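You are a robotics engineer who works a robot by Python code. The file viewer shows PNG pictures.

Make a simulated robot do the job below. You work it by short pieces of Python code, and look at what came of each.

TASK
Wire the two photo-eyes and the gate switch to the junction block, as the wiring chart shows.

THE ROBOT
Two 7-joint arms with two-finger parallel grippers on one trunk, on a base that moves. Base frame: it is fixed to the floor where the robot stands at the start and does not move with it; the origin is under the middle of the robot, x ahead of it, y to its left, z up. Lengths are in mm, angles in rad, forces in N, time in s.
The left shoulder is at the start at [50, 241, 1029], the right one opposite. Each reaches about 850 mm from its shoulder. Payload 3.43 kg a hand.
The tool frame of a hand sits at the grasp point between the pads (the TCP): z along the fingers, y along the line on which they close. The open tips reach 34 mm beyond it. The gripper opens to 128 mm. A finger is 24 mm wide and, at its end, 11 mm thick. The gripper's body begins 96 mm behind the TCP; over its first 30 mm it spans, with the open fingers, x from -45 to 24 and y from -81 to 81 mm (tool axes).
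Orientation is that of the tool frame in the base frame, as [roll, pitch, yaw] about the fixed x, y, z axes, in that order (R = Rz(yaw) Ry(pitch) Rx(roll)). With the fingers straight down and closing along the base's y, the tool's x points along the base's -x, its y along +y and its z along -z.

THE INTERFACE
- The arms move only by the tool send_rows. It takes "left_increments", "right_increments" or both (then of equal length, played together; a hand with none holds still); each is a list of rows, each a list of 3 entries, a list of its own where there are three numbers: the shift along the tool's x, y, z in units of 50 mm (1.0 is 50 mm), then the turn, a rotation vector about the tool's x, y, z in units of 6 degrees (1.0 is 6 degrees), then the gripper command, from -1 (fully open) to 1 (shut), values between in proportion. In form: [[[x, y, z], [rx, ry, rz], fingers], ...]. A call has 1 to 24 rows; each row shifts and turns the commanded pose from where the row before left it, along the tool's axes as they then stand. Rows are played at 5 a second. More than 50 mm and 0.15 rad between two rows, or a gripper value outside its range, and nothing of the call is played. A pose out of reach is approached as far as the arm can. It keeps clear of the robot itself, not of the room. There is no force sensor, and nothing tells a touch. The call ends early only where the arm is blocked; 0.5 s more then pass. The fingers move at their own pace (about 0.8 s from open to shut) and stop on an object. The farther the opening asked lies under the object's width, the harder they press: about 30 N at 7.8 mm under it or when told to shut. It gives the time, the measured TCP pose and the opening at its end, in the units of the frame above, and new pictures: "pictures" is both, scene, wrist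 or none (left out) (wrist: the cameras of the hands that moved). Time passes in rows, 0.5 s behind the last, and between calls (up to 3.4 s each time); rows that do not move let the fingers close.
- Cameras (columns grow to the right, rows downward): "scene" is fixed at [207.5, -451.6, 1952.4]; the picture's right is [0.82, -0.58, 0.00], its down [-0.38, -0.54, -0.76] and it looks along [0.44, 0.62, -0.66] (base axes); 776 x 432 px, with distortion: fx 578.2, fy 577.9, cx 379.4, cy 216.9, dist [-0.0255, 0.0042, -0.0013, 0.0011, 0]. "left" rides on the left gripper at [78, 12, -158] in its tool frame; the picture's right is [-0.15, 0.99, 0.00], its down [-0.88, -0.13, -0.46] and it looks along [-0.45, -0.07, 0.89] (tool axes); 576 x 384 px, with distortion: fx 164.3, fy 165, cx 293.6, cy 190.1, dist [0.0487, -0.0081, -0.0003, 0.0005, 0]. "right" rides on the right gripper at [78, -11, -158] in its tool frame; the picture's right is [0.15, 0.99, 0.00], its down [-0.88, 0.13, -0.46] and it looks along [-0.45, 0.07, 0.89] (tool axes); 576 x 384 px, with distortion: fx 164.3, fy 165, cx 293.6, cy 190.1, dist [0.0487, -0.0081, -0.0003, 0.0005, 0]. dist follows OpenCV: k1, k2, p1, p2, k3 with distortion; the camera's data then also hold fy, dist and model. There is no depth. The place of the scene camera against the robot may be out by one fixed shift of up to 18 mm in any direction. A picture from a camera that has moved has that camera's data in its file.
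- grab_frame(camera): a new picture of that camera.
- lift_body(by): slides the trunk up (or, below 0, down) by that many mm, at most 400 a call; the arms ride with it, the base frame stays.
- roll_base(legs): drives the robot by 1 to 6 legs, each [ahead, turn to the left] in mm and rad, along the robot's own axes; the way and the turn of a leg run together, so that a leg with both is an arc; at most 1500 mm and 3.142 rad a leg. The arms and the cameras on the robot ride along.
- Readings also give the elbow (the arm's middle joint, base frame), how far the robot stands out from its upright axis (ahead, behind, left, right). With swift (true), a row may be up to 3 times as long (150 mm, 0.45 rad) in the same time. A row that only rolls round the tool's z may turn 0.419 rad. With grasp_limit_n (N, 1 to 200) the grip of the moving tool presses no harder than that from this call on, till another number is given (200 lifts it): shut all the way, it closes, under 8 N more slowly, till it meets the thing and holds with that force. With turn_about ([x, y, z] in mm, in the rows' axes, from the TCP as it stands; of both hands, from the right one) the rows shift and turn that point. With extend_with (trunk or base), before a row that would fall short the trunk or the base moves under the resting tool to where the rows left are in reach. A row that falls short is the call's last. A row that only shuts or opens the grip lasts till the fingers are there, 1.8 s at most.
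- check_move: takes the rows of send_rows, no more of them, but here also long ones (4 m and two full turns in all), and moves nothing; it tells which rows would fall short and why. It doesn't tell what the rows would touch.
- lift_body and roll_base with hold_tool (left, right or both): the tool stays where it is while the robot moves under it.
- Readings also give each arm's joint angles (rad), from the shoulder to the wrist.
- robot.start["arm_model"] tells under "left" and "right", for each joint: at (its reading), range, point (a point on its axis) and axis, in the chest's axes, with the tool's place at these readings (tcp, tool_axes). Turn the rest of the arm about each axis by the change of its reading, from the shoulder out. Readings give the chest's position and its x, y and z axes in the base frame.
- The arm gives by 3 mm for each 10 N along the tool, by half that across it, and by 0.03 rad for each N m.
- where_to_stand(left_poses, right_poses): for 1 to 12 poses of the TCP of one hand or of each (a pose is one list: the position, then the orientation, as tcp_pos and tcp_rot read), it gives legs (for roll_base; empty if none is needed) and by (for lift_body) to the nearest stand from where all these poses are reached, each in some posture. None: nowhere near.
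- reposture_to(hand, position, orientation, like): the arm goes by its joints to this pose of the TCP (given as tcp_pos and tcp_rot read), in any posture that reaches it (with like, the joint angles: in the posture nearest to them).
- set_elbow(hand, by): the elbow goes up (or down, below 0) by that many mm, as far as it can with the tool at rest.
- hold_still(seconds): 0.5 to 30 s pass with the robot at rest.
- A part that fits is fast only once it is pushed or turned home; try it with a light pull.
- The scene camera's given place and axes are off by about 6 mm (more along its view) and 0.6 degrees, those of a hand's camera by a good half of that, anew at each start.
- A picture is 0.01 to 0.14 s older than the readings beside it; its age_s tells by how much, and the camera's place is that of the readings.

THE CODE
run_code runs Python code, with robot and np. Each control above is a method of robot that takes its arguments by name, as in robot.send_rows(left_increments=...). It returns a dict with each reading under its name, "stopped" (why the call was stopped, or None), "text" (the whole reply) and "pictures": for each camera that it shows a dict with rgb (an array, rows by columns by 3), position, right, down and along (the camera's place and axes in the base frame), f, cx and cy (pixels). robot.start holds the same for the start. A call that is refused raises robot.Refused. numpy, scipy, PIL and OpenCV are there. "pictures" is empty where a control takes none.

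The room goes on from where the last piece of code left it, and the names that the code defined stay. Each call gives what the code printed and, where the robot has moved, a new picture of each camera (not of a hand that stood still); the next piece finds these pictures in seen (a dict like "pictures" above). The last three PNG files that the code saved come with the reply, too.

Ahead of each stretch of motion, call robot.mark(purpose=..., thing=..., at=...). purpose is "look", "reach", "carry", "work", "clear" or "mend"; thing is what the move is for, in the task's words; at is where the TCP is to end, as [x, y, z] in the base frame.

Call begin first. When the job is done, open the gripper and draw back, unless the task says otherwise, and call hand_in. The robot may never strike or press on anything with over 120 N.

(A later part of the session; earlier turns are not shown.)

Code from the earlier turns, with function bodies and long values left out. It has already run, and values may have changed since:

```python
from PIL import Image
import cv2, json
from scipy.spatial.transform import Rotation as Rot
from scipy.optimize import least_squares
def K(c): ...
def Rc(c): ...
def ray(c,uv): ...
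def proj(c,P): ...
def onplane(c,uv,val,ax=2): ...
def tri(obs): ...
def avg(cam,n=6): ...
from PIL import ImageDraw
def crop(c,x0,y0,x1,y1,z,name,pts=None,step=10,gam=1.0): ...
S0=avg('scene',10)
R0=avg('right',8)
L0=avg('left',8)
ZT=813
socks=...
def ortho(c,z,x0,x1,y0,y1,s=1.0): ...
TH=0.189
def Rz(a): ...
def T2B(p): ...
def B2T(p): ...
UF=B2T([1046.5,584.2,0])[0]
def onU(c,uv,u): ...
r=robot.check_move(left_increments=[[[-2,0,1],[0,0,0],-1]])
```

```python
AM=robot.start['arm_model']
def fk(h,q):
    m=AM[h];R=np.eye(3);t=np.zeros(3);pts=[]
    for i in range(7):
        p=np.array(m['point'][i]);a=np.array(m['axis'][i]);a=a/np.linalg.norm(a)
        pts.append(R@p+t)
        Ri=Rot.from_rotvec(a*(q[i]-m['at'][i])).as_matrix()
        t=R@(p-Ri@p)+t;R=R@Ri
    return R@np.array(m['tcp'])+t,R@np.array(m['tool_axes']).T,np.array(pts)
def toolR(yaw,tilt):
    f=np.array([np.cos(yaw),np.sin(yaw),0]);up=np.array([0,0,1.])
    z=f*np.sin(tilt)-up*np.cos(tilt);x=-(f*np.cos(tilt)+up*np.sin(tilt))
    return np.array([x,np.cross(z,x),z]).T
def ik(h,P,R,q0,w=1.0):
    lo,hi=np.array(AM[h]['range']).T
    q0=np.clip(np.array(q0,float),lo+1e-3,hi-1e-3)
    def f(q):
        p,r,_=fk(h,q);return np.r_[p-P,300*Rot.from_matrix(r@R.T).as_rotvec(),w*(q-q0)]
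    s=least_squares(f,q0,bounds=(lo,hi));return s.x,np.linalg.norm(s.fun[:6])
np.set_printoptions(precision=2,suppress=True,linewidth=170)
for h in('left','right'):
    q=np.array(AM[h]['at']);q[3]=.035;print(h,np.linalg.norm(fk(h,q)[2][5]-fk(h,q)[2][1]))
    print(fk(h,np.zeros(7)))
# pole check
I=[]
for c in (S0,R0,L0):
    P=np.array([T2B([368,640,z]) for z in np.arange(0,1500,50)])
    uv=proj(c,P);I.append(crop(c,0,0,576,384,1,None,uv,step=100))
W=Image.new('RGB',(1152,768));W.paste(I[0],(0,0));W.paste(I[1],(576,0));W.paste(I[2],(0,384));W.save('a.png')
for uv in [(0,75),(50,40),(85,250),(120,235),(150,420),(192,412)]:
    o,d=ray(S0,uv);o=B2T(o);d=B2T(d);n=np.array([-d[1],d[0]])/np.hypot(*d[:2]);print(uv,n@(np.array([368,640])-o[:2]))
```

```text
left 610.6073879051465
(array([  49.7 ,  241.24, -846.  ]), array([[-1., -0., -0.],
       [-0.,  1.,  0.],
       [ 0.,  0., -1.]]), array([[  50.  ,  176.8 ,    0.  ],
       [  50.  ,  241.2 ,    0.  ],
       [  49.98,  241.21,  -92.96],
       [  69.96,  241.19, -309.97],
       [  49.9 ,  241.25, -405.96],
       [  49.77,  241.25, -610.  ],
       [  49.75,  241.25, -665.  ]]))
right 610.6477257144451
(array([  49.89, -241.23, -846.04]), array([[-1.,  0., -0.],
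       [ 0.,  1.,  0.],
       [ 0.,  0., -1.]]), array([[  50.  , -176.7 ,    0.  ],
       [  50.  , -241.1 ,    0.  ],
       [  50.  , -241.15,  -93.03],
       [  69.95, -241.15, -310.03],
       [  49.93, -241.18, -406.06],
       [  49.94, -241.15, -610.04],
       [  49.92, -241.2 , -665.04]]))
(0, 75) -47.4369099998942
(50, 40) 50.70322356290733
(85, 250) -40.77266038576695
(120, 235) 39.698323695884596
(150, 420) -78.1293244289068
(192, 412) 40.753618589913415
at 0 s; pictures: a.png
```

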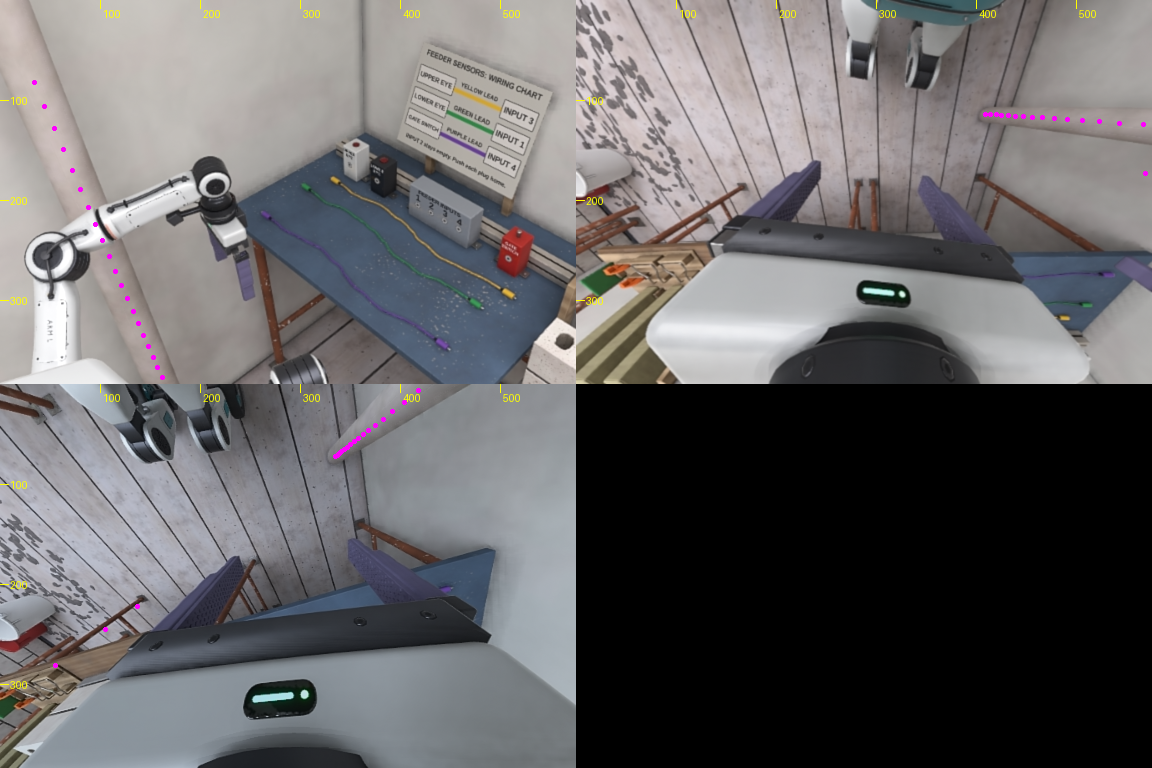

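```python
TILT=np.radians(25)
def sols(h,P,R,n=24):
    # analytic-ish sweep on the elbow swivel
    lo,hi=np.array(AM[h]['range']).T;out=[]
    sh=np.array(AM[h]['point'][1]);W=P-236*R[:,2];a=(W-sh)/np.linalg.norm(W-sh)
    e1=np.array([0,0,1.])-a*a[2];e1/=np.linalg.norm(e1);e2=np.cross(a,e1)*(-1 if h=='left' else 1)
    return sh,W,a,e1,e2
def iksw(h,P,R,sw,q0):
    sh,W,a,e1,e2=sols(h,P,R);n=np.cross(a,e1*np.cos(sw)+e2*np.sin(sw));m=e1*np.cos(sw)+e2*np.sin(sw)
    def f(q):
        p,r,pts=fk(h,q);e=pts[3]-sh;e=e-a*(e@a);e/=np.linalg.norm(e)
        return np.r_[p-P,300*Rot.from_matrix(r@R.T).as_rotvec(),100*(e-m)]
    s=least_squares(f,q0);return s.x,np.linalg.norm(s.fun)
base=np.array([520,200,1029.])
def gp(u,v,yaw,z): R=toolR(yaw,TILT);return np.array([u,v,z])-28*R[:,2],R
LP=dict(yL=gp(1090,654,np.pi/2,821),U=gp(1120,633,0,867),gL=gp(1002,695,np.pi/2,821),Lo=gp(1120,512,0,867),pL=gp(828,678,np.pi/2,821),I4=gp(1120,193,0,867))
RP=dict(yR=gp(1072,-28,-np.pi/2,821),I3=gp(1120,244,0,867),gR=gp(986,14,-np.pi/2,821),I1=gp(1120,345,0,867),pR=gp(829,-5,-np.pi/2,821),G=gp(1120,26,0,867))
for h,PP,q0 in(('left',LP,[2.0,.3,1.2,1.2,1.1,1.5,1.5]),('right',RP,AM['right']['at'])):
  for sw in(0.3,0.9,1.6):
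    print(h,sw)
    for k,(P,R) in PP.items():
        q,e=iksw(h,P-base,R,sw,q0);print('  ',k,q,round(e,1),fk(h,q)[2][3]+base)
```

```text
left 0.3
   yL [ 2.21  0.32 -3.    1.17  5.45  1.11  4.94] 0.0 [ 818.62  535.28 1189.67]
   U [ 2.53  0.45  3.03  1.44 -0.21  0.6   2.87] 0.0 [ 746.84  578.62 1244.23]
   gL [ 2.47  0.42  3.1   1.59 -0.95  0.93  5.03] 0.0 [ 760.79  567.36 1239.15]
   Lo [ 2.55  0.3   3.22  1.61 -0.45  0.53  3.32] 0.0 [ 752.66  532.49 1263.06]
   pL [ 2.93  0.4   2.82  2.29 -1.24  0.74  5.33] 0.0 [ 648.52  567.79 1301.56]
   I4 [ 2.34 -0.2   3.74  1.3  -0.74  0.8   4.1 ] 0.0 [ 797.62  369.64 1227.87]
left 0.9
   yL [ 2.06  0.61  3.85  1.17 -1.38  1.41  5.1 ] 0.0 [ 807.41  608.5  1139.12]
   U [ 2.46  0.83  3.54  1.44 -1.04  0.84  3.36] 0.0 [ 719.51  665.8  1182.89]
   gL [ 2.37  0.83  3.6   1.59 -1.44  1.34  5.2 ] 0.0 [ 734.15  663.16 1171.36]
   Lo [ 2.39  0.71  3.73  1.61 -1.23  0.86  3.77] 0.0 [ 748.26  633.77 1195.19]
   pL [ 3.09  0.92  2.99  2.29 -1.54  1.28  5.44] 0.0 [ 599.91  690.24 1212.21]
   I4 [ 2.08  0.04  4.21  1.3  -1.35  1.11  4.33] 0.0 [ 845.6   437.07 1172.21]
left 1.6
   yL [ 1.62  0.77 -1.55  1.17  4.31  1.8   5.06] 0.0 [ 806.85  641.82 1040.55]
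   U [ 1.81  1.11  4.63  1.44 -1.63  1.3   3.48] 0.0 [ 721.07  710.43 1063.26]
   gL [ 1.63  1.1   4.73  1.59 -1.94  1.84  5.14] 0.0 [ 729.02  707.83 1039.16]
   Lo [ 1.74  0.95  4.71  1.61 -1.74  1.37  3.82] 0.0 [ 763.87  681.5  1062.85]
   pL [ 2.9   1.55  3.5   2.29 -1.82  1.92  5.37] 0.0 [ 591.57  750.93 1037.95]
   I4 [ 1.68  0.13 -1.47  1.3   4.38  1.54  4.3 ] 0.0 [ 878.06  460.62 1063.66]
right 0.3
   yR [ 2.21 -0.02 -2.75  1.25 -0.76  1.25 -0.95] 0.0 [ 829.19  -26.11 1199.63]
   I3 [ 2.3  -0.28 -2.51  1.18 -0.72  0.86 -2.16] 0.0 [ 800.77   54.86 1213.53]
   gR [ 2.39 -0.05 -2.65  1.62 -0.77  1.17 -0.7 ] 0.0 [ 794.28  -17.23 1242.65]
   I1 [ 2.1  -0.55 -2.52  0.67 -0.66  1.1  -2.2 ] 0.0 [ 801.32  130.58 1145.34]
   pR [ 2.67  0.05 -2.52  2.25 -0.82  0.99 -0.36] 0.0 [ 724.21  -43.75 1298.68]
   G [ 2.49  0.12 -2.8   1.62 -0.68  0.58 -2.49] 0.0 [ 771.57  -72.06 1263.37]
right 0.9
   yR [ 2.    0.25 -2.23  1.25 -1.28  1.56 -0.76] 0.0 [ 851.42 -102.1  1145.61]
   I3 [ 2.05 -0.06 -2.05  1.18 -1.33  1.15 -1.96] 0.0 [ 847.86   -3.82 1162.86]
   gR [ 2.11  0.27 -2.19  1.62 -1.23  1.54 -0.46] 0.0 [ 836.35 -109.31 1173.64]
   I1 [ 1.93 -0.43 -2.02  0.67 -1.27  1.26 -2.08] 0.0 [ 830.2   103.16 1118.43]
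   pR [ 2.28  0.42 -2.15  2.25 -1.18  1.46 -0.05] 0.0 [ 796.59 -152.01 1210.31]
   G [ 2.25  0.48 -2.3   1.62 -1.34  0.96 -2.15] 0.0 [ 798.53 -169.95 1195.4 ]
right 1.6
   yR [ 1.61  0.37 -1.52  1.25 -1.85  1.97 -0.76] 0.0 [ 866.05 -134.6  1040.26]
   I3 [ 1.68  0.01 -1.47  1.18 -1.91  1.54 -1.98] 0.0 [ 878.19  -23.68 1064.04]
   gR [ 1.6   0.41 -1.51  1.62 -1.71  2.05 -0.41] 0.0 [ 861.73 -147.43 1039.07]
   I1 [ 1.7  -0.39 -1.45  0.67 -1.93  1.49 -2.09] 0.0 [ 847.04   94.55 1065.96]
   pR [ 1.6   0.58 -1.48  2.25 -1.44  2.07  0.12] 0.0 [ 840.81 -193.08 1037.96]
   G [ 1.7   0.64 -1.5   1.62 -1.83  1.46 -2.16] 0.0 [ 828.12 -210.64 1062.85]
at 0 s; pictures: none, as the robot has not moved
```

```python
def spheres(h,q):
    p,R,pts=fk(h,q);S=[(pts[1],80),(pts[3],72),(pts[5],55)]
    for t in(.33,.66): S+=[(pts[1]*(1-t)+pts[3]*t,58),(pts[3]*(1-t)+pts[5]*t,52)]
    S+=[(p+R@np.array([-10,y,-125]),45) for y in(-65,0,65)]+[(p+R@np.array([0,y,z]),18) for y in(-70,70) for z in(-50,20)]+[(p+R@np.array([85,0,-165]),30)]
    return np.array([s[0] for s in S]),np.array([s[1] for s in S],float)
def clear(C,r):
    return (np.hypot(C[:,0]-368,C[:,1]-640)-45-r).min(),(778-C[:,1]-r).min()
qL0=np.array(AM['left']['at'])
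Pt=np.array([540,200,950.]);Rt=toolR(0,TILT)
for sw in(.5,.7,.9):
    q,e=iksw('left',Pt-[0,0,1029],Rt,sw,[2.3,.3,-2.4,1.5,2,-1,.5]);print(sw,q,e,fk('left',q)[2][3])
qT,_=iksw('left',Pt-[0,0,1029],Rt,.7,[2.3,.3,-2.4,1.5,2,-1,.5])
for t in np.linspace(0,1,11):
    q=qL0+t*(qT-qL0);C,r=spheres('left',q);print(round(t,1),fk('left',q)[0],fk('left',q)[1][:,2],np.array(clear(C@Rz(-TH).T,r)))
def drive(legs,n=20):
    x=np.array([0,0,-TH]);out=[x.copy()]
    for L,a in legs:
        for i in range(n):
            x=x+[L/n*np.cos(x[2]+a/n/2),L/n*np.sin(x[2]+a/n/2),a/n];out.append(x.copy())
    return np.array(out)
C,r=spheres('left',qT);C=np.vstack([C,[[-200,200,0],[0,240,0]]]);r=np.r_[r,80,80]
for vt in(120,140):
  for L1 in(0,100,200,260):
    f=lambda p:drive([(L1,p[0]),(p[1],TH-p[0])])[-1,:2]-[510,vt]
    if L1==0:
        a=np.arctan2(vt,510);legs=[(0,a+TH),(np.hypot(510,vt),0),(0,-a)]
    else:
        p=least_squares(f,[.5,300]).x;legs=[(L1,p[0]),(p[1],TH-p[0])]
    cl=np.array([clear(C@Rz(x[2]).T+[x[0],x[1],0],r) for x in drive(legs)]).min(0);print(vt,np.array(legs).ravel(),cl)
```

```text
0.5 [ 2.67  0.33 -2.7   1.78  2.28 -0.75  0.75] 6.801670299290628e-13 [199.64 333.57 256.04]
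0.7 [ 2.59  0.46 -2.54  1.78  2.07 -0.88  0.87] 3.006759665875309e-13 [211.7  369.48 232.11]
0.9 [ 2.48  0.58 -2.36  1.78  1.9  -1.02  0.95] 2.526708489862722e-13 [225.36 399.43 201.72]
0.0 [448.4 414.2  41.4] [ 0.  0. -1.] [141.91 292.36]
0.1 [409.43 503.8   28.33] [ 0.13 -0.09 -0.99] [ 90.69 235.85]
0.2 [385.02 548.74 -22.74] [ 0.23 -0.22 -0.95] [ 23.49 171.16]
0.3 [393.37 540.68 -88.13] [ 0.3  -0.37 -0.88] [  1.4  165.71]
0.4 [ 430.66  483.16 -139.21] [ 0.31 -0.52 -0.79] [ 14.43 176.36]
0.5 [ 475.94  391.26 -160.14] [ 0.27 -0.63 -0.73] [ 60.74 192.42]
0.6 [ 507.34  288.26 -155.28] [ 0.2  -0.66 -0.72] [ 67.92 222.07]
0.7 [ 517.67  200.17 -141.4 ] [ 0.14 -0.61 -0.78] [ 84.49 260.29]
0.8 [ 517.65  149.35 -130.56] [ 0.16 -0.48 -0.86] [121.27 302.15]
0.9 [ 523.88  149.01 -117.01] [ 0.26 -0.26 -0.93] [164.14 343.77]
1.0 [540. 200. -79.] [ 0.42 -0.   -0.91] [212.58 382.87]
120 [  0.     0.42 523.93   0.     0.    -0.23] [ 52.29 177.85]
120 [100.     0.69 430.65  -0.5 ] [ 22.78 198.52]
120 [200.     0.72 332.69  -0.53] [ 20.72 194.23]
120 [260.     0.74 273.91  -0.55] [ 18.09 191.  ]
140 [  0.     0.46 528.87   0.     0.    -0.27] [ 33.34 153.66]
140 [100.     0.76 437.5   -0.57] [  2.58 177.06]
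140 [200.     0.79 339.77  -0.61] [ -0.61 172.81]
140 [260.     0.82 281.13  -0.63] [ -2.75 165.  ]
at 0 s; pictures: none, as the robot has not moved
```

```python
rng=np.random.default_rng(0)
lo,hi=np.array(AM['left']['range']).T
def evalpath(q0,q1):
    p0=fk('left',q0)[0];p1=fk('left',q1)[0];d=(p1-p0)/np.linalg.norm(p1-p0);cl=[];dev=[];zs=[];ys=[]
    for t in np.linspace(0,1,15):
        q=q0+t*(q1-q0);C,r=spheres('left',q);p=fk('left',q)[0]
        cl.append(min(clear(C@Rz(-TH).T,r)));s=np.clip((p-p0)@d,0,np.linalg.norm(p1-p0));dev.append(np.linalg.norm(p-p0-s*d));zs.append(p[2]);ys.append((C[:,1]-r).min())
    return min(cl),max(dev),min(p0[2],p1[2])-min(zs),min(ys)
def drivecl(q,vt=130):
    C,r=spheres('left',q);a=np.arctan2(vt,510);legs=[(0,a+TH),(np.hypot(510,vt),0),(0,-a)]
    return np.array([clear(C@Rz(x[2]).T+[x[0],x[1],0],r) for x in drive(legs,10)]).min()
res=[]
for i in range(260):
    P=np.array([rng.uniform(400,640),rng.uniform(120,330),rng.uniform(-160,80)]);yaw=rng.uniform(-.3,1.6);tl=rng.uniform(0,.6);sw=rng.uniform(.55,1.6)
    q,e=iksw('left',P,toolR(yaw,tl),sw,[2.3,.3,-2.4,1.5,2,-1,.5+yaw])
    if e>1e-3 or (q<lo).any() or (q>hi).any(): continue
    res.append((*evalpath(qL0,q),drivecl(q),*P,yaw,tl,sw,*q))
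res=np.array(res);print(len(res))
o=np.argsort(-np.minimum(res[:,0],res[:,4]));print(res[o[:15]])
```

```text
208
[[  30.47  161.37   12.69  -15.19   44.45  418.05  125.35 -108.33   -0.04    0.48    0.71    2.66    0.47   -2.32    2.25    1.78   -0.9     1.46]
 [  22.52  158.66   47.85   63.36   35.69  401.13  205.9   -55.74    0.71    0.41    0.71    2.77    0.5    -2.35    2.1     2.06   -1.29    1.85]
 [  21.73  138.99   47.5   -17.12   58.23  429.26  136.05  -31.78    0.01    0.48    0.57    2.88    0.42   -2.4     2.1     2.13   -0.94    1.18]
 [  13.64  158.81   79.     75.02   14.53  428.55  209.66  -10.33    0.42    0.43    0.79    2.82    0.57   -2.34    2.01    2.07   -1.29    1.43]
 [  13.33  199.31   36.18  -18.64  136.66  434.13  160.64 -156.35    1.01    0.59    0.65    2.38    0.16   -2.29    1.97    1.82   -1.34    2.47]
 [  12.53  164.63   95.91   49.21   27.96  473.56  168.59   -3.82    0.2     0.52    0.83    2.68    0.53   -2.23    1.93    1.94   -1.22    1.32]
 [  28.07  170.6     3.94   23.88   12.14  411.88  175.94 -144.11   -0.22    0.33    0.74    2.68    0.58   -2.55    2.24    1.92   -0.78    0.98]
 [  10.56  177.17   90.35   59.03   52.27  475.89  199.11  -41.39    0.6     0.49    0.73    2.64    0.44   -2.33    1.9     1.94   -1.27    1.68]
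 [  17.92  177.24    8.69   48.28    9.34  412.51  166.77 -140.     -0.01    0.07    0.94    2.42    0.6    -2.27    1.99    2.09   -1.18    1.05]
 [   6.22  177.49   84.16   21.28   40.92  432.47  143.78  -34.66    0.78    0.31    1.19    2.24    0.5    -1.75    1.8     1.89   -1.73    2.01]
 [   6.08  167.05   73.29   75.25   35.37  428.54  199.15  -38.04    0.94    0.2     0.81    2.64    0.5    -2.32    1.81    2.23   -1.42    1.83]
 [   5.67  209.73   83.15   40.46   32.95  491.42  171.15  -89.35    0.5     0.58    1.03    2.29    0.52   -2.03    1.97    1.55   -1.44    1.85]
 [   5.55  157.68  110.81   24.87   32.05  419.09  142.24   45.28    0.38    0.34    1.08    2.5     0.53   -1.82    1.76    2.05   -1.67    1.52]
 [   5.49  195.01   68.27  -18.99   51.46  422.75  121.03  -82.5     1.58    0.16    1.42    1.96    0.46   -1.57    1.7     1.89   -1.84    2.84]
 [   5.37  192.13   60.01   59.27   10.51  515.42  161.26  -95.21   -0.22    0.35    1.      2.37    0.6    -2.21    1.8     1.93   -1.09    0.78]]
at 0 s; pictures: none, as the robot has not moved
```

```python
def track(h,q,P,R,n=8):
    p0,R0_,_=fk(h,q);rv=Rot.from_matrix(R@R0_.T).as_rotvec();e=0
    for t in np.linspace(0,1,n+1)[1:]:
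        q,e=ik(h,p0+t*(P-p0),Rot.from_rotvec(rv*t).as_matrix()@R0_,q,w=2.0)
    return q,e
T=res[res[:,4]>55];print(len(T))
out=[]
for P in ([380,300,0],[400,280,-60],[450,290,-50],[450,300,40],[520,320,-40],[350,270,-60],[400,260,-120],[480,290,-120]):
  for tl in(0,.44):
    q,e=track('left',qL0,np.array(P,float),toolR(0,tl),5)
    ev=np.array([(*evalpath(q,t[11:]),*t[4:11]) for t in T[::2]]);k=np.argsort(-ev[:,0])[:2]
    print(P,tl,q,round(e,1));print(ev[k])
```

```text
96
[380, 300, 0] 0 [-0.27  2.33  0.64  1.8   2.33 -1.61  0.6 ] 0.0
[[  71.49  123.94   25.35  -20.26  136.66  434.13  160.64 -156.35    1.01    0.59    0.65]
 [  69.4   108.95   16.64  -24.66  130.49  457.16  120.93 -152.1     1.58    0.15    0.59]]
[380, 300, 0] 0.44 [-0.01  2.07  0.62  2.18  2.   -1.41  0.83] 0.0
[[  76.68  204.33  151.6    17.27  163.21  624.78  201.41 -120.45    1.37    0.54    0.6 ]
 [  74.94  166.9   111.45   37.51  153.69  605.98  215.99 -129.72    1.32    0.49    0.69]]
[400, 280, -60] 0 [-0.4   2.36  0.63  1.87  2.27 -1.44  0.66] 0.0
[[  74.    175.48  111.12  -10.73   88.3   529.61  135.06  -76.67    0.77    0.59    1.37]
 [  73.47  110.44   21.11  -24.67  130.49  457.16  120.93 -152.1     1.58    0.15    0.59]]
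[400, 280, -60] 0.44 [-0.17  2.12  0.58  2.26  1.86 -1.22  0.95] 0.0
[[  79.1   221.24  179.35   17.27  163.21  624.78  201.41 -120.45    1.37    0.54    0.6 ]
 [  78.04  182.01  133.58   38.19  153.69  605.98  215.99 -129.72    1.32    0.49    0.69]]
[450, 290, -50] 0 [-0.52  2.44  0.65  1.65  2.29 -1.47  0.54] 0.0
[[  68.3   173.72   33.72  -19.99  136.66  434.13  160.64 -156.35    1.01    0.59    0.65]
 [  57.58  154.03    3.61    5.86   62.65  403.54  149.06   33.95    0.33    0.34    0.61]]
[450, 290, -50] 0.44 [-0.28  2.21  0.59  2.07  1.89 -1.16  0.84] 0.0
[[  74.71  149.44   94.61  -10.73   88.3   529.61  135.06  -76.67    0.77    0.59    1.37]
 [  74.19  129.29   54.91   -7.71   94.86  628.03  126.41 -144.13   -0.25    0.4     0.78]]
[450, 300, 40] 0 [-0.45  2.51  0.7   1.42  2.38 -1.69  0.44] 0.0
[[  38.87  224.33   24.74  -18.88  136.66  434.13  160.64 -156.35    1.01    0.59    0.65]
 [  28.14  189.14   57.39   13.05   62.65  403.54  149.06   33.95    0.33    0.34    0.61]]
[450, 300, 40] 0.44 [-0.2   2.28  0.68  1.86  2.08 -1.34  0.67] 0.0
[[  72.56  198.36   76.45  -10.73   88.3   529.61  135.06  -76.67    0.77    0.59    1.37]
 [  70.62  129.85   15.65  -27.02  130.49  457.16  120.93 -152.1     1.58    0.15    0.59]]
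[520, 320, -40] 0 [-0.7   2.55  0.68  1.27  2.31 -1.54  0.34] 0.0
[[  19.22  261.73   60.05  -18.88  136.66  434.13  160.64 -156.35    1.01    0.59    0.65]
 [  10.45  235.74   31.37   13.15   62.65  403.54  149.06   33.95    0.33    0.34    0.61]]
[520, 320, -40] 0.44 [-0.44  2.3   0.61  1.78  1.96 -1.12  0.63] 0.0
[[  73.29  156.12   34.25  -22.58  136.66  434.13  160.64 -156.35    1.01    0.59    0.65]
 [  67.46  137.1    15.32   -2.82   62.65  403.54  149.06   33.95    0.33    0.34    0.61]]
[350, 270, -60] 0 [-0.28  2.29  0.62  2.06  2.29 -1.45  0.77] 0.0
[[ 73.46 123.06  86.    -2.79 124.42 544.05 151.02 -72.19   1.33   0.28   0.9 ]
 [ 73.23 141.88  91.93 -10.73  88.3  529.61 135.06 -76.67   0.77   0.59   1.37]]
[350, 270, -60] 0.44 [-0.03  2.04  0.59  2.42  1.9  -1.31  1.04] 0.0
[[  81.6   183.97  155.48  -43.25  163.21  606.7   122.55 -113.4     1.55    0.35    0.69]
 [  77.78  207.85  158.21   17.27  163.21  624.78  201.41 -120.45    1.37    0.54    0.6 ]]
[400, 260, -120] 0 [-0.51  2.38  0.61  1.98  2.2  -1.27  0.75] 0.0
[[  75.23  174.52   83.51  -10.73   88.3   529.61  135.06  -76.67    0.77    0.59    1.37]
 [  74.88  118.89   39.65  -20.67  136.66  434.13  160.64 -156.35    1.01    0.59    0.65]]
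[400, 260, -120] 0.44 [-0.32  2.17  0.55  2.37  1.68 -1.07  1.14] 0.0
[[  82.36  222.5   206.29   17.27  163.21  624.78  201.41 -120.45    1.37    0.54    0.6 ]
 [  82.17  212.48  206.11  -43.25  163.21  606.7   122.55 -113.4     1.55    0.35    0.69]]
[480, 290, -120] 0 [-0.69  2.46  0.63  1.63  2.22 -1.31  0.54] 0.0
[[  65.64  189.16   59.99  -20.19  136.66  434.13  160.64 -156.35    1.01    0.59    0.65]
 [  53.69  180.62    0.      4.25   62.65  403.54  149.06   33.95    0.33    0.34    0.61]]
[480, 290, -120] 0.44 [-0.47  2.25  0.54  2.07  1.73 -0.98  0.92] 0.0
[[ 76.19 167.74  89.89 -10.73  88.3  529.61 135.06 -76.67   0.77   0.59   1.37]
 [ 76.16 165.62 104.88  -2.79 124.42 544.05 151.02 -72.19   1.33   0.28   0.9 ]]
at 0 s; pictures: none, as the robot has not moved
```

```python
from scipy.interpolate import PchipInterpolator
ST=dict(robot.start)
def upd(r):
    global ST
    for k,v in r.items():
        if k not in('pictures',): ST[k]=v
    return r
def pose(h,s=None):
    s=s or ST
    return np.array(s[h+'_tcp_pos'],float),Rot.from_euler('xyz',s[h+'_tcp_rot']).as_matrix()
def gcmd(op): return float(np.clip(1-2*op/128.,-1,1))
GR={'left':-1.,'right':-1.}
def mkrows(h,wps,grip=None,v=42.,w=.125,n=None,start=None,gspan=(0,.7)):
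    P0,R0_=start or pose(h);Ps=[P0]+[np.array(p,float) for p,_ in wps];Rs=[R0_]
    for _,r in wps: Rs.append(Rs[-1] if r is None else r)
    cs=[0]
    for i in range(len(wps)):
        cs.append(cs[-1]+max(np.linalg.norm(Ps[i+1]-Ps[i])/v,Rot.from_matrix(Rs[i].T@Rs[i+1]).magnitude()/w,1e-3))
    cs=np.array(cs);fp=PchipInterpolator(cs,np.array(Ps)) if len(Ps)>2 else (lambda s:Ps[0]+(Ps[1]-Ps[0])*s/cs[-1])
    from scipy.spatial.transform import Slerp
    fr=Slerp(cs,Rot.from_matrix(np.array(Rs)))
    N=n or max(1,int(np.ceil(cs[-1]+(1 if cs[-1]>1.5 else 0))))
    g0=GR[h];g1=g0 if grip is None else grip
    while True:
        wt=np.ones(N)
        if N>=4: wt[0]=.6;wt[-1]=.4
        if N>=7: wt[-2]=.8
        ss=np.minimum(np.cumsum(wt)/wt.sum()*cs[-1],cs[-1]);rows=[];p,R=P0,R0_;ok=True
        for i,s in enumerate(ss):
            p2=fp(s);R2=fr(s).as_matrix();d=R.T@(p2-p);rv=Rot.from_matrix(R.T@R2).as_rotvec()
            if np.linalg.norm(d)>49.5 or np.linalg.norm(rv)>.148: ok=False
            t=np.clip(((i+1)/N-gspan[0])/(gspan[1]-gspan[0]),0,1)
            rows.append([(d/50).tolist(),(rv/np.radians(6)).tolist(),float(g0+(g1-g0)*t)]);p,R=p2,R2
        if ok: return rows
        N+=1
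def show(r):
    print('stopped:',r.get('stopped'),'| t',r.get('time'))
    for h in('left','right'):
        if h+'_tcp_pos' in r:
            P,R=pose(h,r);f=B2T(-R[:,0]);print(h,'T',B2T(P),'yaw %.3f tilt %.3f roll %.3f'%(np.arctan2(f[1],f[0]),np.arcsin(f[2]),np.arcsin(R[2,1])),'open',r[h+'_opening'],'elbow',B2T(r[h+'_elbow']),'q',np.array(r[h+'_joint angles']))
    if r.get('stopped'): print(r['text'])
def send(left=None,right=None,**kw):
    a={}
    if left and right:
        n=max(len(left),len(right))
        left=left+[[[0,0,0],[0,0,0],left[-1][2]]]*(n-len(left));right=right+[[[0,0,0],[0,0,0],right[-1][2]]]*(n-len(right))
    if left: a['left_increments']=left
    if right: a['right_increments']=right
    r=upd(robot.send_rows(**a,**kw))
    if left: GR['left']=left[-1][2]
    if right: GR['right']=right[-1][2]
    show(r);return r
for Pp in([430,310,20],[410,310,0]):
  qp,e=track('left',qL0,np.array(Pp,float),toolR(0,TILT),5)
  for P,yaw,sw in(([480,220,-120],1.0,.65),([450,210,-130],1.0,.7),([450,230,-130],1.3,.7),([470,240,-140],1.57,.8),([440,220,-100],1.2,.7)):
    q,e=iksw('left',np.array(P,float),toolR(yaw,TILT),sw,[2.3,.3,-2.4,1.5,2,-1,.5+yaw]);print(Pp,P,yaw,q,np.array(evalpath(qp,q)),drivecl(q))
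```

```text
[430, 310, 20] [480, 220, -120] 1.0 [ 2.49  0.34 -2.45  1.84  1.96 -1.23  2.05] [ 69.85 126.86  41.09  32.32] 80.06103633519297
[430, 310, 20] [450, 210, -130] 1.0 [ 2.49  0.37 -2.39  1.96  1.91 -1.26  2.17] [ 70.45 112.59  27.99  31.08] 70.6935183545094
[430, 310, 20] [450, 230, -130] 1.3 [ 2.45  0.37 -2.41  1.86  1.99 -1.35  2.35] [ 70.55 117.65  37.05  40.99] 72.66644790977847
[430, 310, 20] [470, 240, -140] 1.57 [ 2.3   0.38 -2.35  1.67  1.98 -1.5   2.51] [ 70.98 121.76  43.59  50.09] 70.479336875332
[430, 310, 20] [440, 220, -100] 1.2 [ 2.53  0.38 -2.38  1.89  2.02 -1.38  2.26] [ 70.23 110.08  36.08  39.5 ] 70.85620768282192
[410, 310, 0] [480, 220, -120] 1.0 [ 2.49  0.34 -2.45  1.84  1.96 -1.23  2.05] [ 69.09 134.03  42.34  26.95] 80.06103633519297
[410, 310, 0] [450, 210, -130] 1.0 [ 2.49  0.37 -2.39  1.96  1.91 -1.26  2.17] [ 69.18 119.08  29.3   26.19] 70.6935183545094
[410, 310, 0] [450, 230, -130] 1.3 [ 2.45  0.37 -2.41  1.86  1.99 -1.35  2.35] [ 69.4  123.85  38.02  39.85] 72.66644790977847
[410, 310, 0] [470, 240, -140] 1.57 [ 2.3   0.38 -2.35  1.67  1.98 -1.5   2.51] [ 70.65 109.5   43.81  48.21] 70.479336875332
[410, 310, 0] [440, 220, -100] 1.2 [ 2.53  0.38 -2.38  1.89  2.02 -1.38  2.26] [ 68.93 115.97  37.47  38.49] 70.85620768282192
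at 0 s; pictures: none, as the robot has not moved
```

```python
Pt=np.array([470,225,909.]);Rt=toolR(1.0,TILT)
qT,e=iksw('left',Pt-[0,0,1029],Rt,.7,[2.3,.3,-2.4,1.5,2,-1,1.5]);print(qT)
robot.mark(purpose='reach',thing='yellow lead, left plug (elbow tucked to pass the post)',at=Pt.tolist())
r=send(left=mkrows('left',[([430,310,1049],toolR(0,TILT))],grip=gcmd(44)))
qn=np.array(r['left_joint angles']);ev=evalpath(qn,qT);print(ev)
if ev[0]>55 and not r['stopped']:
    r=upd(robot.reposture_to(hand='left',position=Pt.tolist(),orientation=Rot.from_matrix(Rt).as_euler('xyz').tolist(),like=qT.tolist()));show(r);print(r['text'])
```

```text
[ 2.49  0.39 -2.42  1.89  1.92 -1.26  2.08]
stopped: None | t 1.6
left T [ 479.7   223.35 1049.5 ] yaw -0.189 tilt 0.437 roll 0.003 open 44.0 elbow [ 180.69  459.74 1217.2 ] q [-0.13  2.19  0.62  1.97  2.04 -1.35  0.7 ]
right T [ 352.67 -121.93 1061.7 ] yaw -0.192 tilt 0.000 roll -0.001 open 128.0 elbow [ 256.57 -374.17 1162.3 ] q [ 2.01  0.31 -1.23  1.58 -1.1   2.01 -1.69]
(np.float64(69.79771368509739), np.float64(117.30594253254604), np.float64(36.860668209947846), np.float64(44.89625158533919))
stopped: None | t 7.0
left T [504.56 131.85 908.2 ] yaw 0.812 tilt 0.433 roll -0.004 open 44.0 elbow [ 305.81  303.75 1240.  ] q [ 2.46  0.43 -2.38  1.89  1.88 -1.3   2.1 ]
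right T [ 352.67 -121.93 1061.8 ] yaw -0.192 tilt 0.000 roll -0.001 open 128.0 elbow [ 254.59 -371.75 1162.4 ] q [ 2.01  0.31 -1.22  1.58 -1.1   2.01 -1.69]
time: 7.0
left_tcp_pos: [470.8, 224.3, 908.2]
left_tcp_rot: [-3.137, 0.433, -2.141]
left_opening: 44.0
left_joint angles: [2.461, 0.426, -2.375, 1.888, 1.883, -1.304, 2.1]
left_elbow: [243.3, 355.8, 1240.0]
right_tcp_pos: [369.3, -53.5, 1061.8]
right_tcp_rot: [-3.141, 0.0, 3.139]
right_opening: 128.0
right_joint angles: [2.009, 0.307, -1.222, 1.58, -1.103, 2.012, -1.686]
right_elbow: [319.9, -317.3, 1162.4]
trunk travel left (down, up): [-200.0, 201.0]
robot x, y, heading: [0.0, -4.0, -0.002]
stands out: [514.0, 280.0, 426.0, 383.0]
chest position: [0.6, 0.2, 1028.5]
chest axes: [[1.0, 0.0, 0.0], [0.0, 1.0, 0.0], [0.0, 0.0, 1.0]]
at 7 s; pictures: scene, left
```

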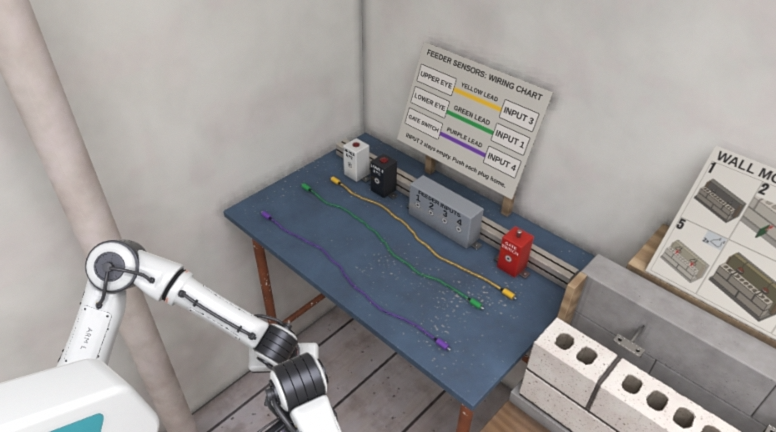

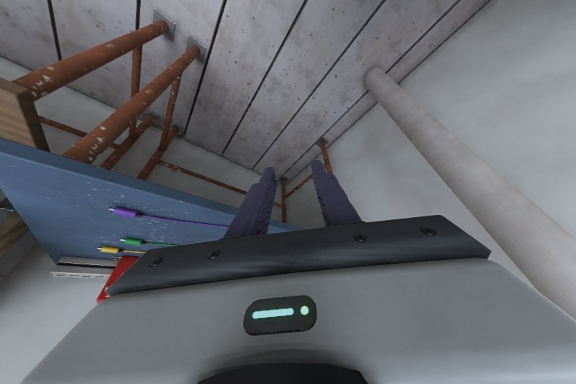

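```python
S1=avg('scene',10);L1=avg('left',6)
print(B2T(tri([(S0,(441.7,343.3)),(L1,(125,212.3))])[0]),tri([(S0,(441.7,343.3)),(L1,(125,212.3))])[1])
print(B2T(tri([(S0,(508,293.2)),(L1,(109.5,249.5))])[0]))
print('pole',B2T(onplane(L1,(375,77),0)))
for uv in [(400,120),(425,113),(500,255),(540,230)]:
    o,d=ray(L1,uv);o=B2T(o);d=B2T(d);n=np.array([-d[1],d[0]])/np.hypot(*d[:2]);print(uv,n@(np.array([368,640])-o[:2]))
crop(L1,0,130,240,310,5,'a.png')
C,r=spheres('left',np.array(ST['left_joint angles']));C=np.vstack([C,[[-200,200,0],[0,240,0]]]);r=np.r_[r,80,80]
for vt in(120,130,140):
  for L1_ in(0,60,120):
    if L1_==0:
        a=np.arctan2(vt,510);legs=[(0,a+TH),(np.hypot(510,vt),0),(0,-a)]
    else:
        f=lambda p:drive([(L1_,p[0]),(p[1],0),(L1_,TH-p[0])])[-1,:2]-[510,vt]
        p=least_squares(f,[.5,300]).x;legs=[(L1_,p[0]),(p[1],0),(L1_,TH-p[0])]
    cl=np.array([clear(C@Rz(x[2]).T+[x[0],x[1],0],r) for x in drive(legs)]).min(0);print(vt,np.array(legs).ravel(),cl)
```

```text
[812.85 -19.18 839.81] [6.64649062017642, 6.6464906201764355]
[1052.62  -41.14  838.67]
pole [356.99 646.98   0.  ]
(400, 120) 23.201817051053066
(425, 113) -42.387887185578165
(500, 255) 47.191648730438935
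(540, 230) -27.819931461009627
120 [  0.     0.42 523.93   0.     0.    -0.23] [ 65.01 183.26]
120 [ 60.     0.46 406.32   0.    60.    -0.27] [ 57.24 185.34]
120 [120.     0.51 288.92   0.   120.    -0.33] [ 45.13 189.85]
130 [  0.     0.44 526.31   0.     0.    -0.25] [ 55.82 170.48]
130 [ 60.     0.48 408.96   0.    60.    -0.29] [ 47.06 173.2 ]
130 [120.     0.54 291.83   0.   120.    -0.35] [ 33.44 178.55]
140 [  0.     0.46 528.87   0.     0.    -0.27] [ 46.31 157.86]
140 [ 60.     0.5  411.79   0.    60.    -0.31] [ 36.41 161.26]
140 [120.     0.56 294.95   0.   120.    -0.37] [ 21.7  167.38]
at 7 s; pictures: a.png
```

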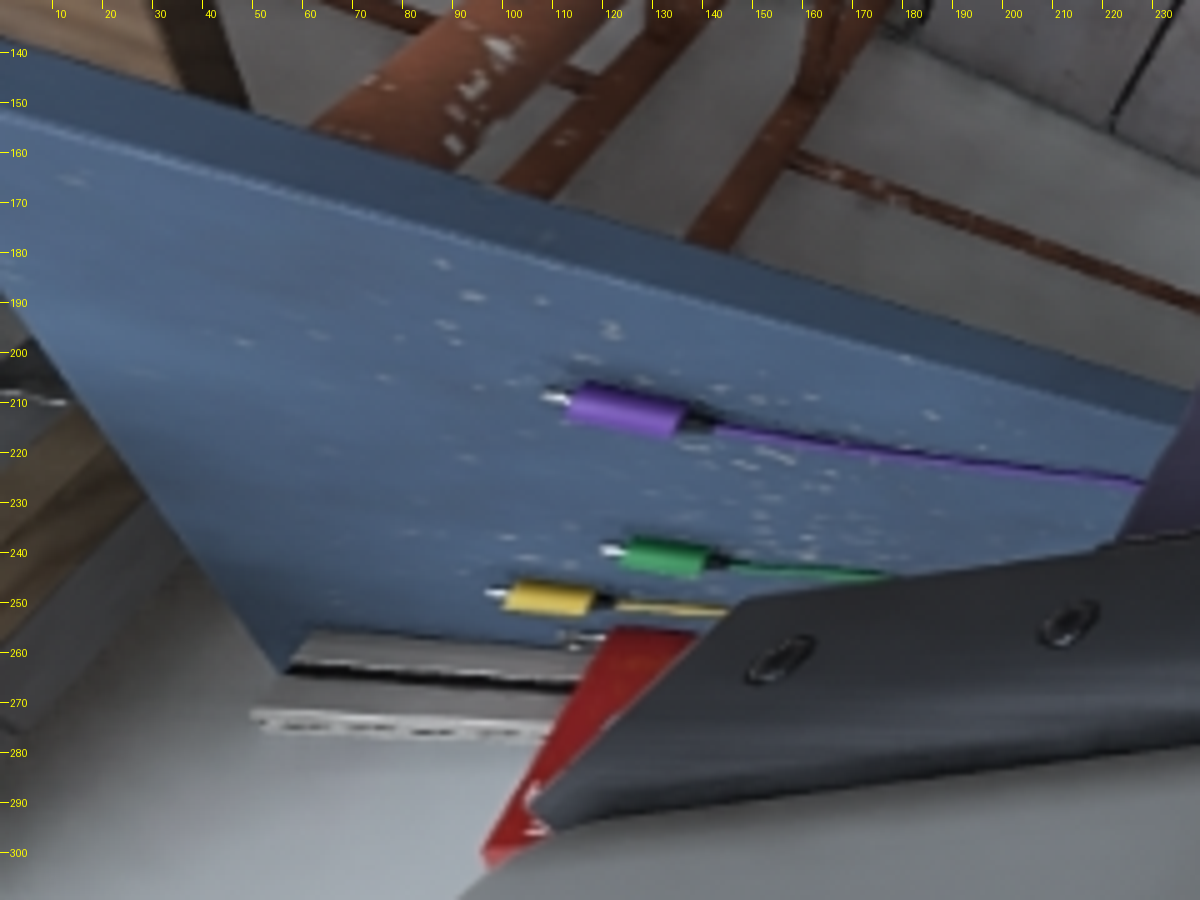

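```python
f=lambda p:drive([(40,p[0]),(p[1],0),(40,TH-p[0])])[-1,:2]-[505,125]
p=least_squares(f,[.5,300]).x;legs=[[40,float(p[0])],[float(p[1]),0],[40,float(TH-p[0])]];print(legs)
robot.mark(purpose='reach',thing='yellow lead, left plug (drive up to the table)',at=T2B([975,350,1008]).tolist())
r=upd(robot.lift_body(by=100));show(r)
r=upd(robot.roll_base(legs=legs));show(r);print(r['text'])
```

```text
[[40, 0.4593312025802416], [441.91706178568563, 0], [40, -0.2703312025802416]]
stopped: None | t 8.8
left T [ 504.06  132.97 1007.1 ] yaw 0.812 tilt 0.433 roll -0.002 open 44.0 elbow [ 307.42  302.02 1344.4 ] q [ 2.46  0.42 -2.38  1.89  1.89 -1.29  2.1 ]
right T [ 352.45 -120.97 1161.5 ] yaw -0.192 tilt 0.000 roll -0.001 open 128.0 elbow [ 251.81 -372.44 1265.9 ] q [ 2.01  0.31 -1.22  1.58 -1.1   2.01 -1.69]
stopped: None | t 13.8
left T [ 973.33  356.58 1009.8 ] yaw 1.004 tilt 0.440 roll 0.001 open 44.0 elbow [ 746.3   484.92 1343.3 ] q [ 2.46  0.42 -2.38  1.88  1.89 -1.3   2.09]
right T [ 874.18   77.24 1162.1 ] yaw 0.007 tilt 0.001 roll 0.001 open 128.0 elbow [ 827.51 -185.88 1263.4 ] q [ 2.01  0.31 -1.22  1.58 -1.1   2.01 -1.69]
time: 13.8
left_tcp_pos: [889.0, 533.1, 1009.8]
left_tcp_rot: [3.141, 0.44, -1.949]
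left_opening: 44.0
left_joint angles: [2.461, 0.417, -2.381, 1.883, 1.888, -1.302, 2.094]
left_elbow: [641.9, 616.5, 1343.3]
right_tcp_pos: [844.1, 240.1, 1162.1]
right_tcp_rot: [3.141, 0.001, -2.946]
right_opening: 128.0
right_joint angles: [2.007, 0.311, -1.223, 1.583, -1.101, 2.011, -1.686]
right_elbow: [847.7, -27.1, 1263.4]
trunk travel left (down, up): [-300.0, 101.0]
robot x, y, heading: [473.2, 219.9, 0.196]
stands out: [514.0, 280.0, 424.0, 384.0]
chest position: [471.7, 222.2, 1130.4]
chest axes: [[0.9809, 0.1943, 0.0005], [-0.1943, 0.9809, -0.0005], [-0.0006, 0.0004, 1.0]]
at 14 s; pictures: scene, right, left
```

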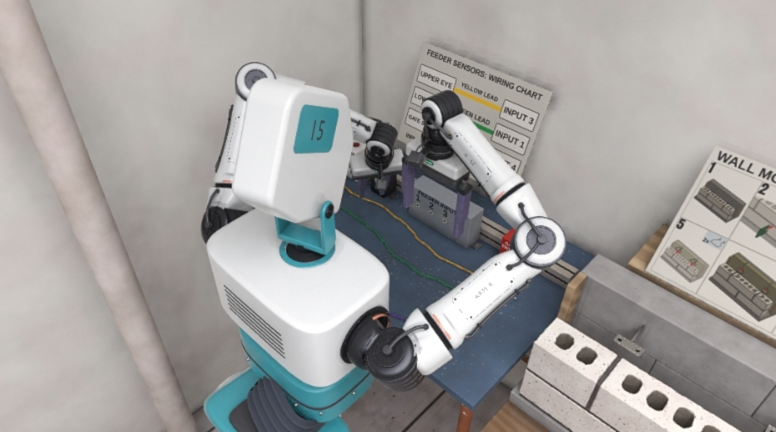

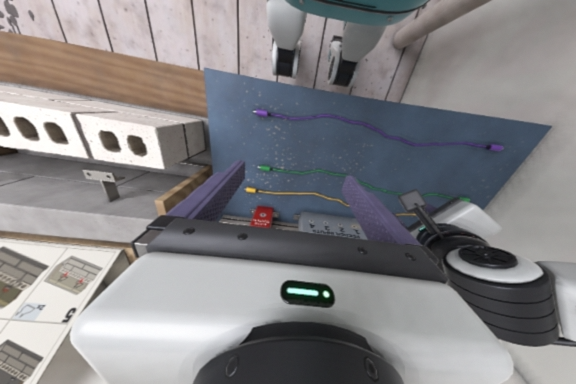

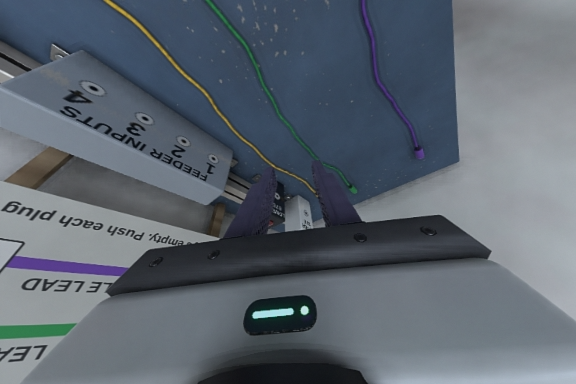

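```python
V={}
def view(name,cam,n=8):
    c=avg(cam,n);c['cam']=cam
    if cam!='scene':
        c['P'],c['R']=pose(cam);c['open']=ST[cam+'_opening']
    V[name]=c;return c
L2=view('L2','left');R2=view('R2','right')
for c in (L2,R2): print(c['R'].T@(c['position']-c['P']),(c['R'].T@Rc(c)).T)
crop(L2,60,60,240,200,7,'a.png');crop(L2,260,120,470,240,6,'b.png');crop(R2,195,60,400,245,6,'c.png')
```

```text
[  76.74    9.9  -157.37] [[-0.15  0.99 -0.  ]
 [-0.88 -0.13 -0.45]
 [-0.45 -0.07  0.89]]
[  77.84  -10.75 -159.38] [[ 0.15  0.99  0.  ]
 [-0.88  0.13 -0.45]
 [-0.45  0.07  0.89]]
at 14 s; pictures: a.png, b.png, c.png
```

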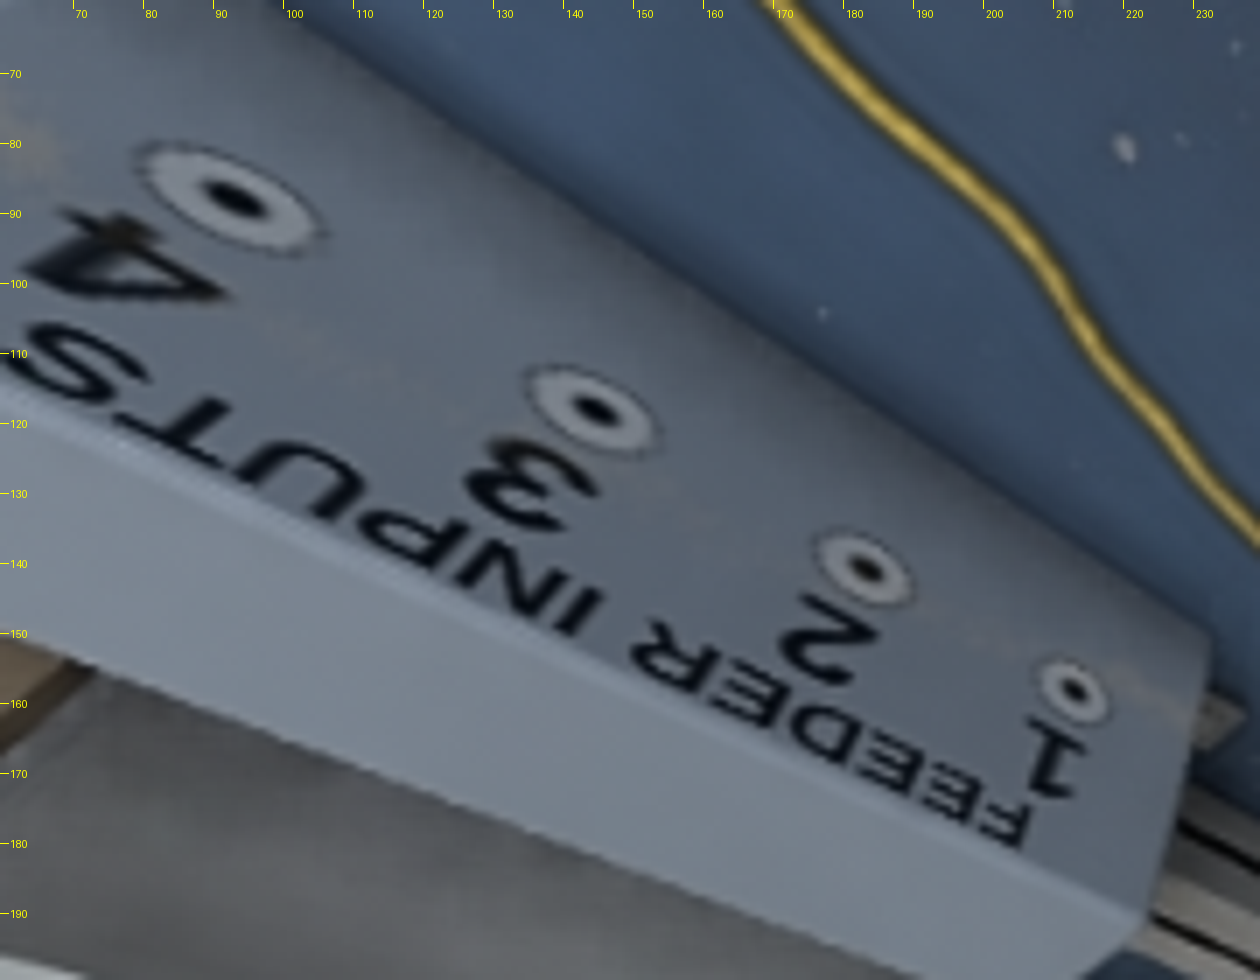

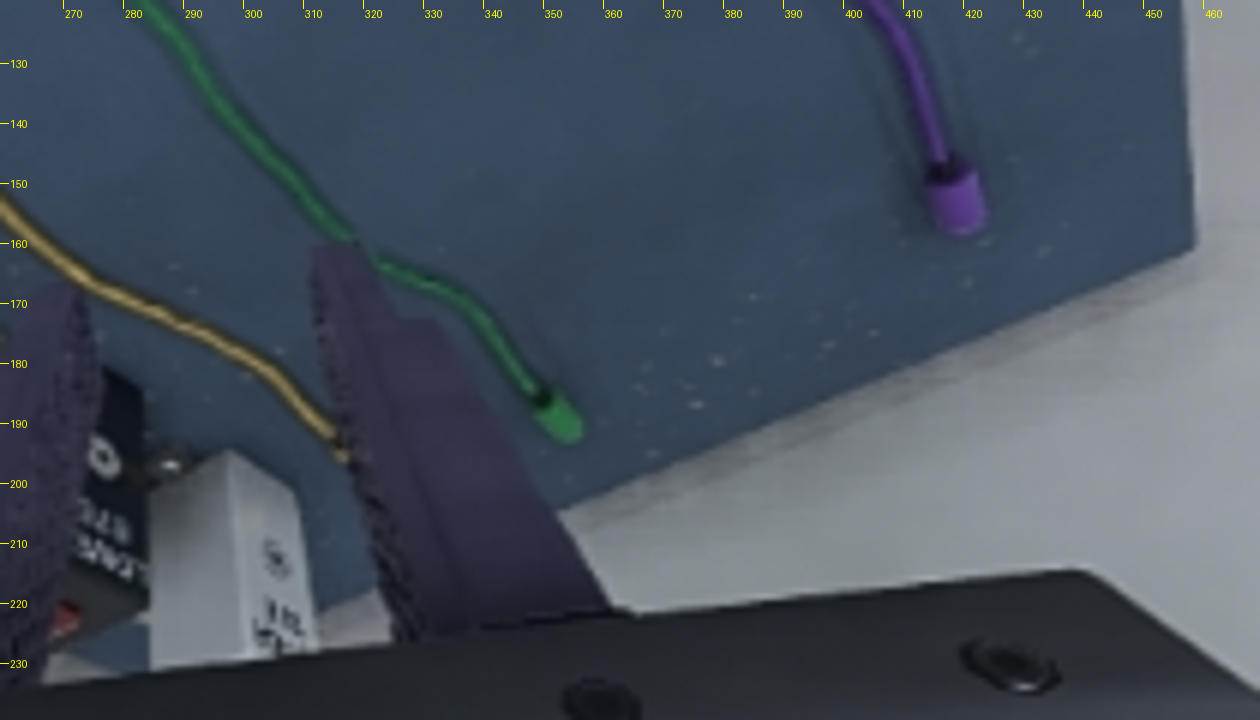

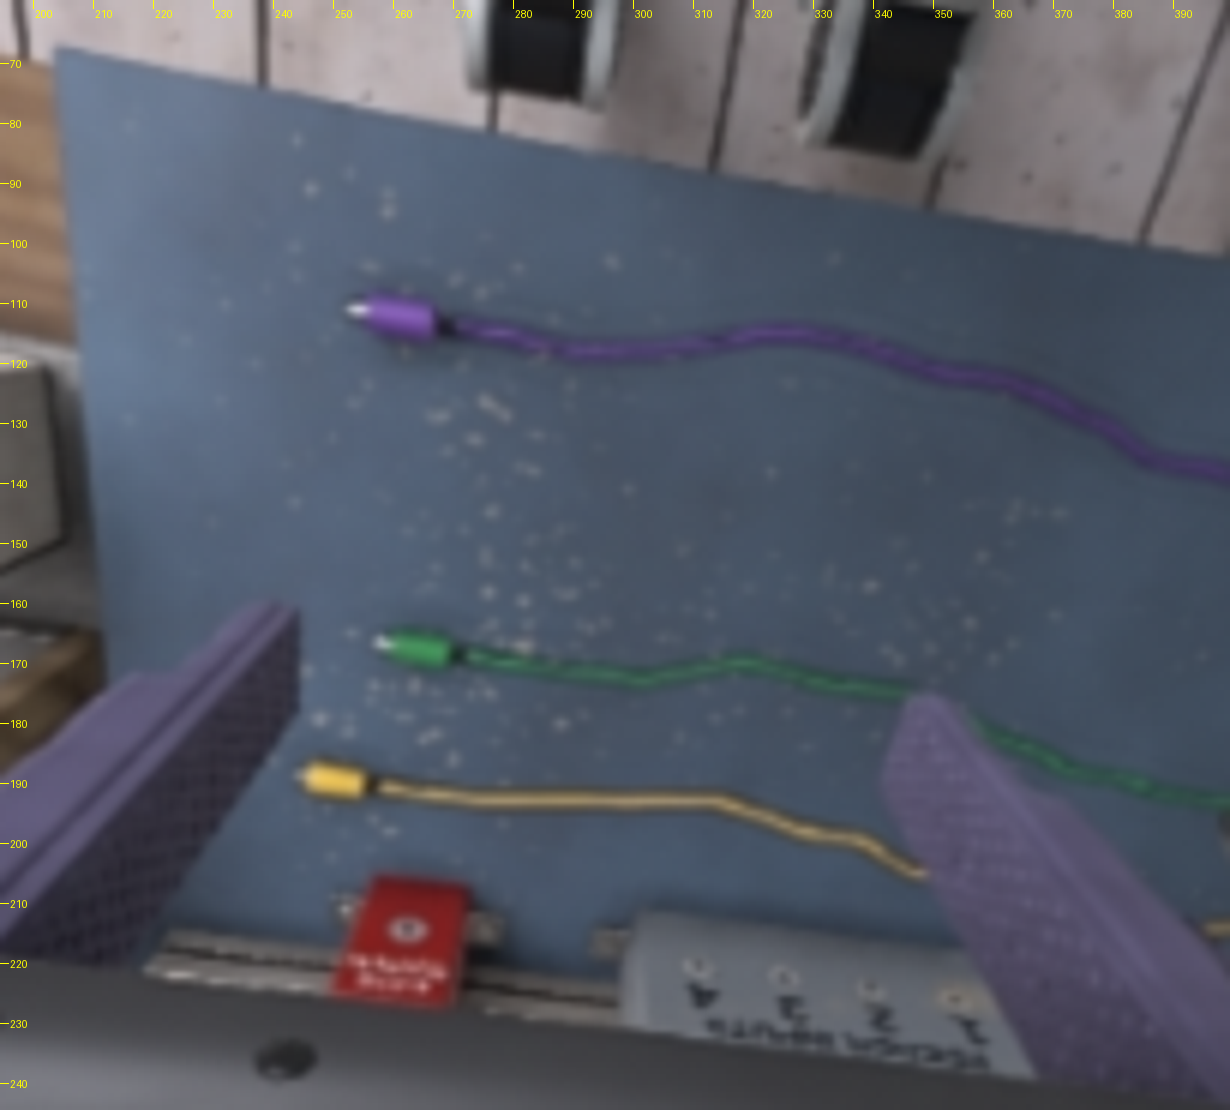

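```python
np.set_printoptions(precision=4)
g=robot.grab_frame(camera='left');print({k:v for k,v in g.items() if k!='pictures'})
for i in range(3):
    c=robot.grab_frame(camera='left')['pictures']['left'];print(c['position'],c['along'],c['right'],c['age_s'])
c=seen['left'];print('seen',c['position'],c['along'],c['right'])
for h in('left','right'):
    c=robot.start['pictures'][h];P,R=pose(h,robot.start);print(R.T@(c['position']-P),(R.T@Rc(c)).T.ravel())
    c=V[h[0].upper()+'2'];P,R=pose(h);print(R.T@(c['position']-P),(R.T@Rc(c)).T.ravel())
np.set_printoptions(precision=2)
```

```text
{'stopped': None, 'text': 'taken', 'taken': ''}
[ 829.5  409.9 1119.5] [ 0.3509  0.7066 -0.6143] [-0.8709  0.4873  0.0631] 0.033
[ 829.5  409.9 1119.5] [ 0.3509  0.7066 -0.6143] [-0.8709  0.4873  0.0631] 0.033
[ 829.5  409.9 1119.5] [ 0.3509  0.7066 -0.6143] [-0.8709  0.4873  0.0631] 0.033
seen [ 829.5  409.9 1119.5] [ 0.3509  0.7066 -0.6143] [-0.8709  0.4873  0.0631]
[  78.1527   10.9519 -159.2284] [-0.1477  0.989  -0.0009 -0.8805 -0.1319 -0.4554 -0.4505 -0.0664  0.8903]
[  76.7403    9.8966 -157.3708] [-0.1457  0.9893 -0.0006 -0.8812 -0.13   -0.4545 -0.4498 -0.0657  0.8907]
[  78.1704  -11.5972 -159.3932] [ 0.1478  0.989  -0.0008 -0.8808  0.1313 -0.455  -0.4499  0.0679  0.8905]
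[  77.8362  -10.7541 -159.3843] [ 0.1459  0.9893  0.0008 -0.8814  0.1303 -0.454  -0.4493  0.0656  0.891 ]
at 14 s; pictures: none, as the robot has not moved
```

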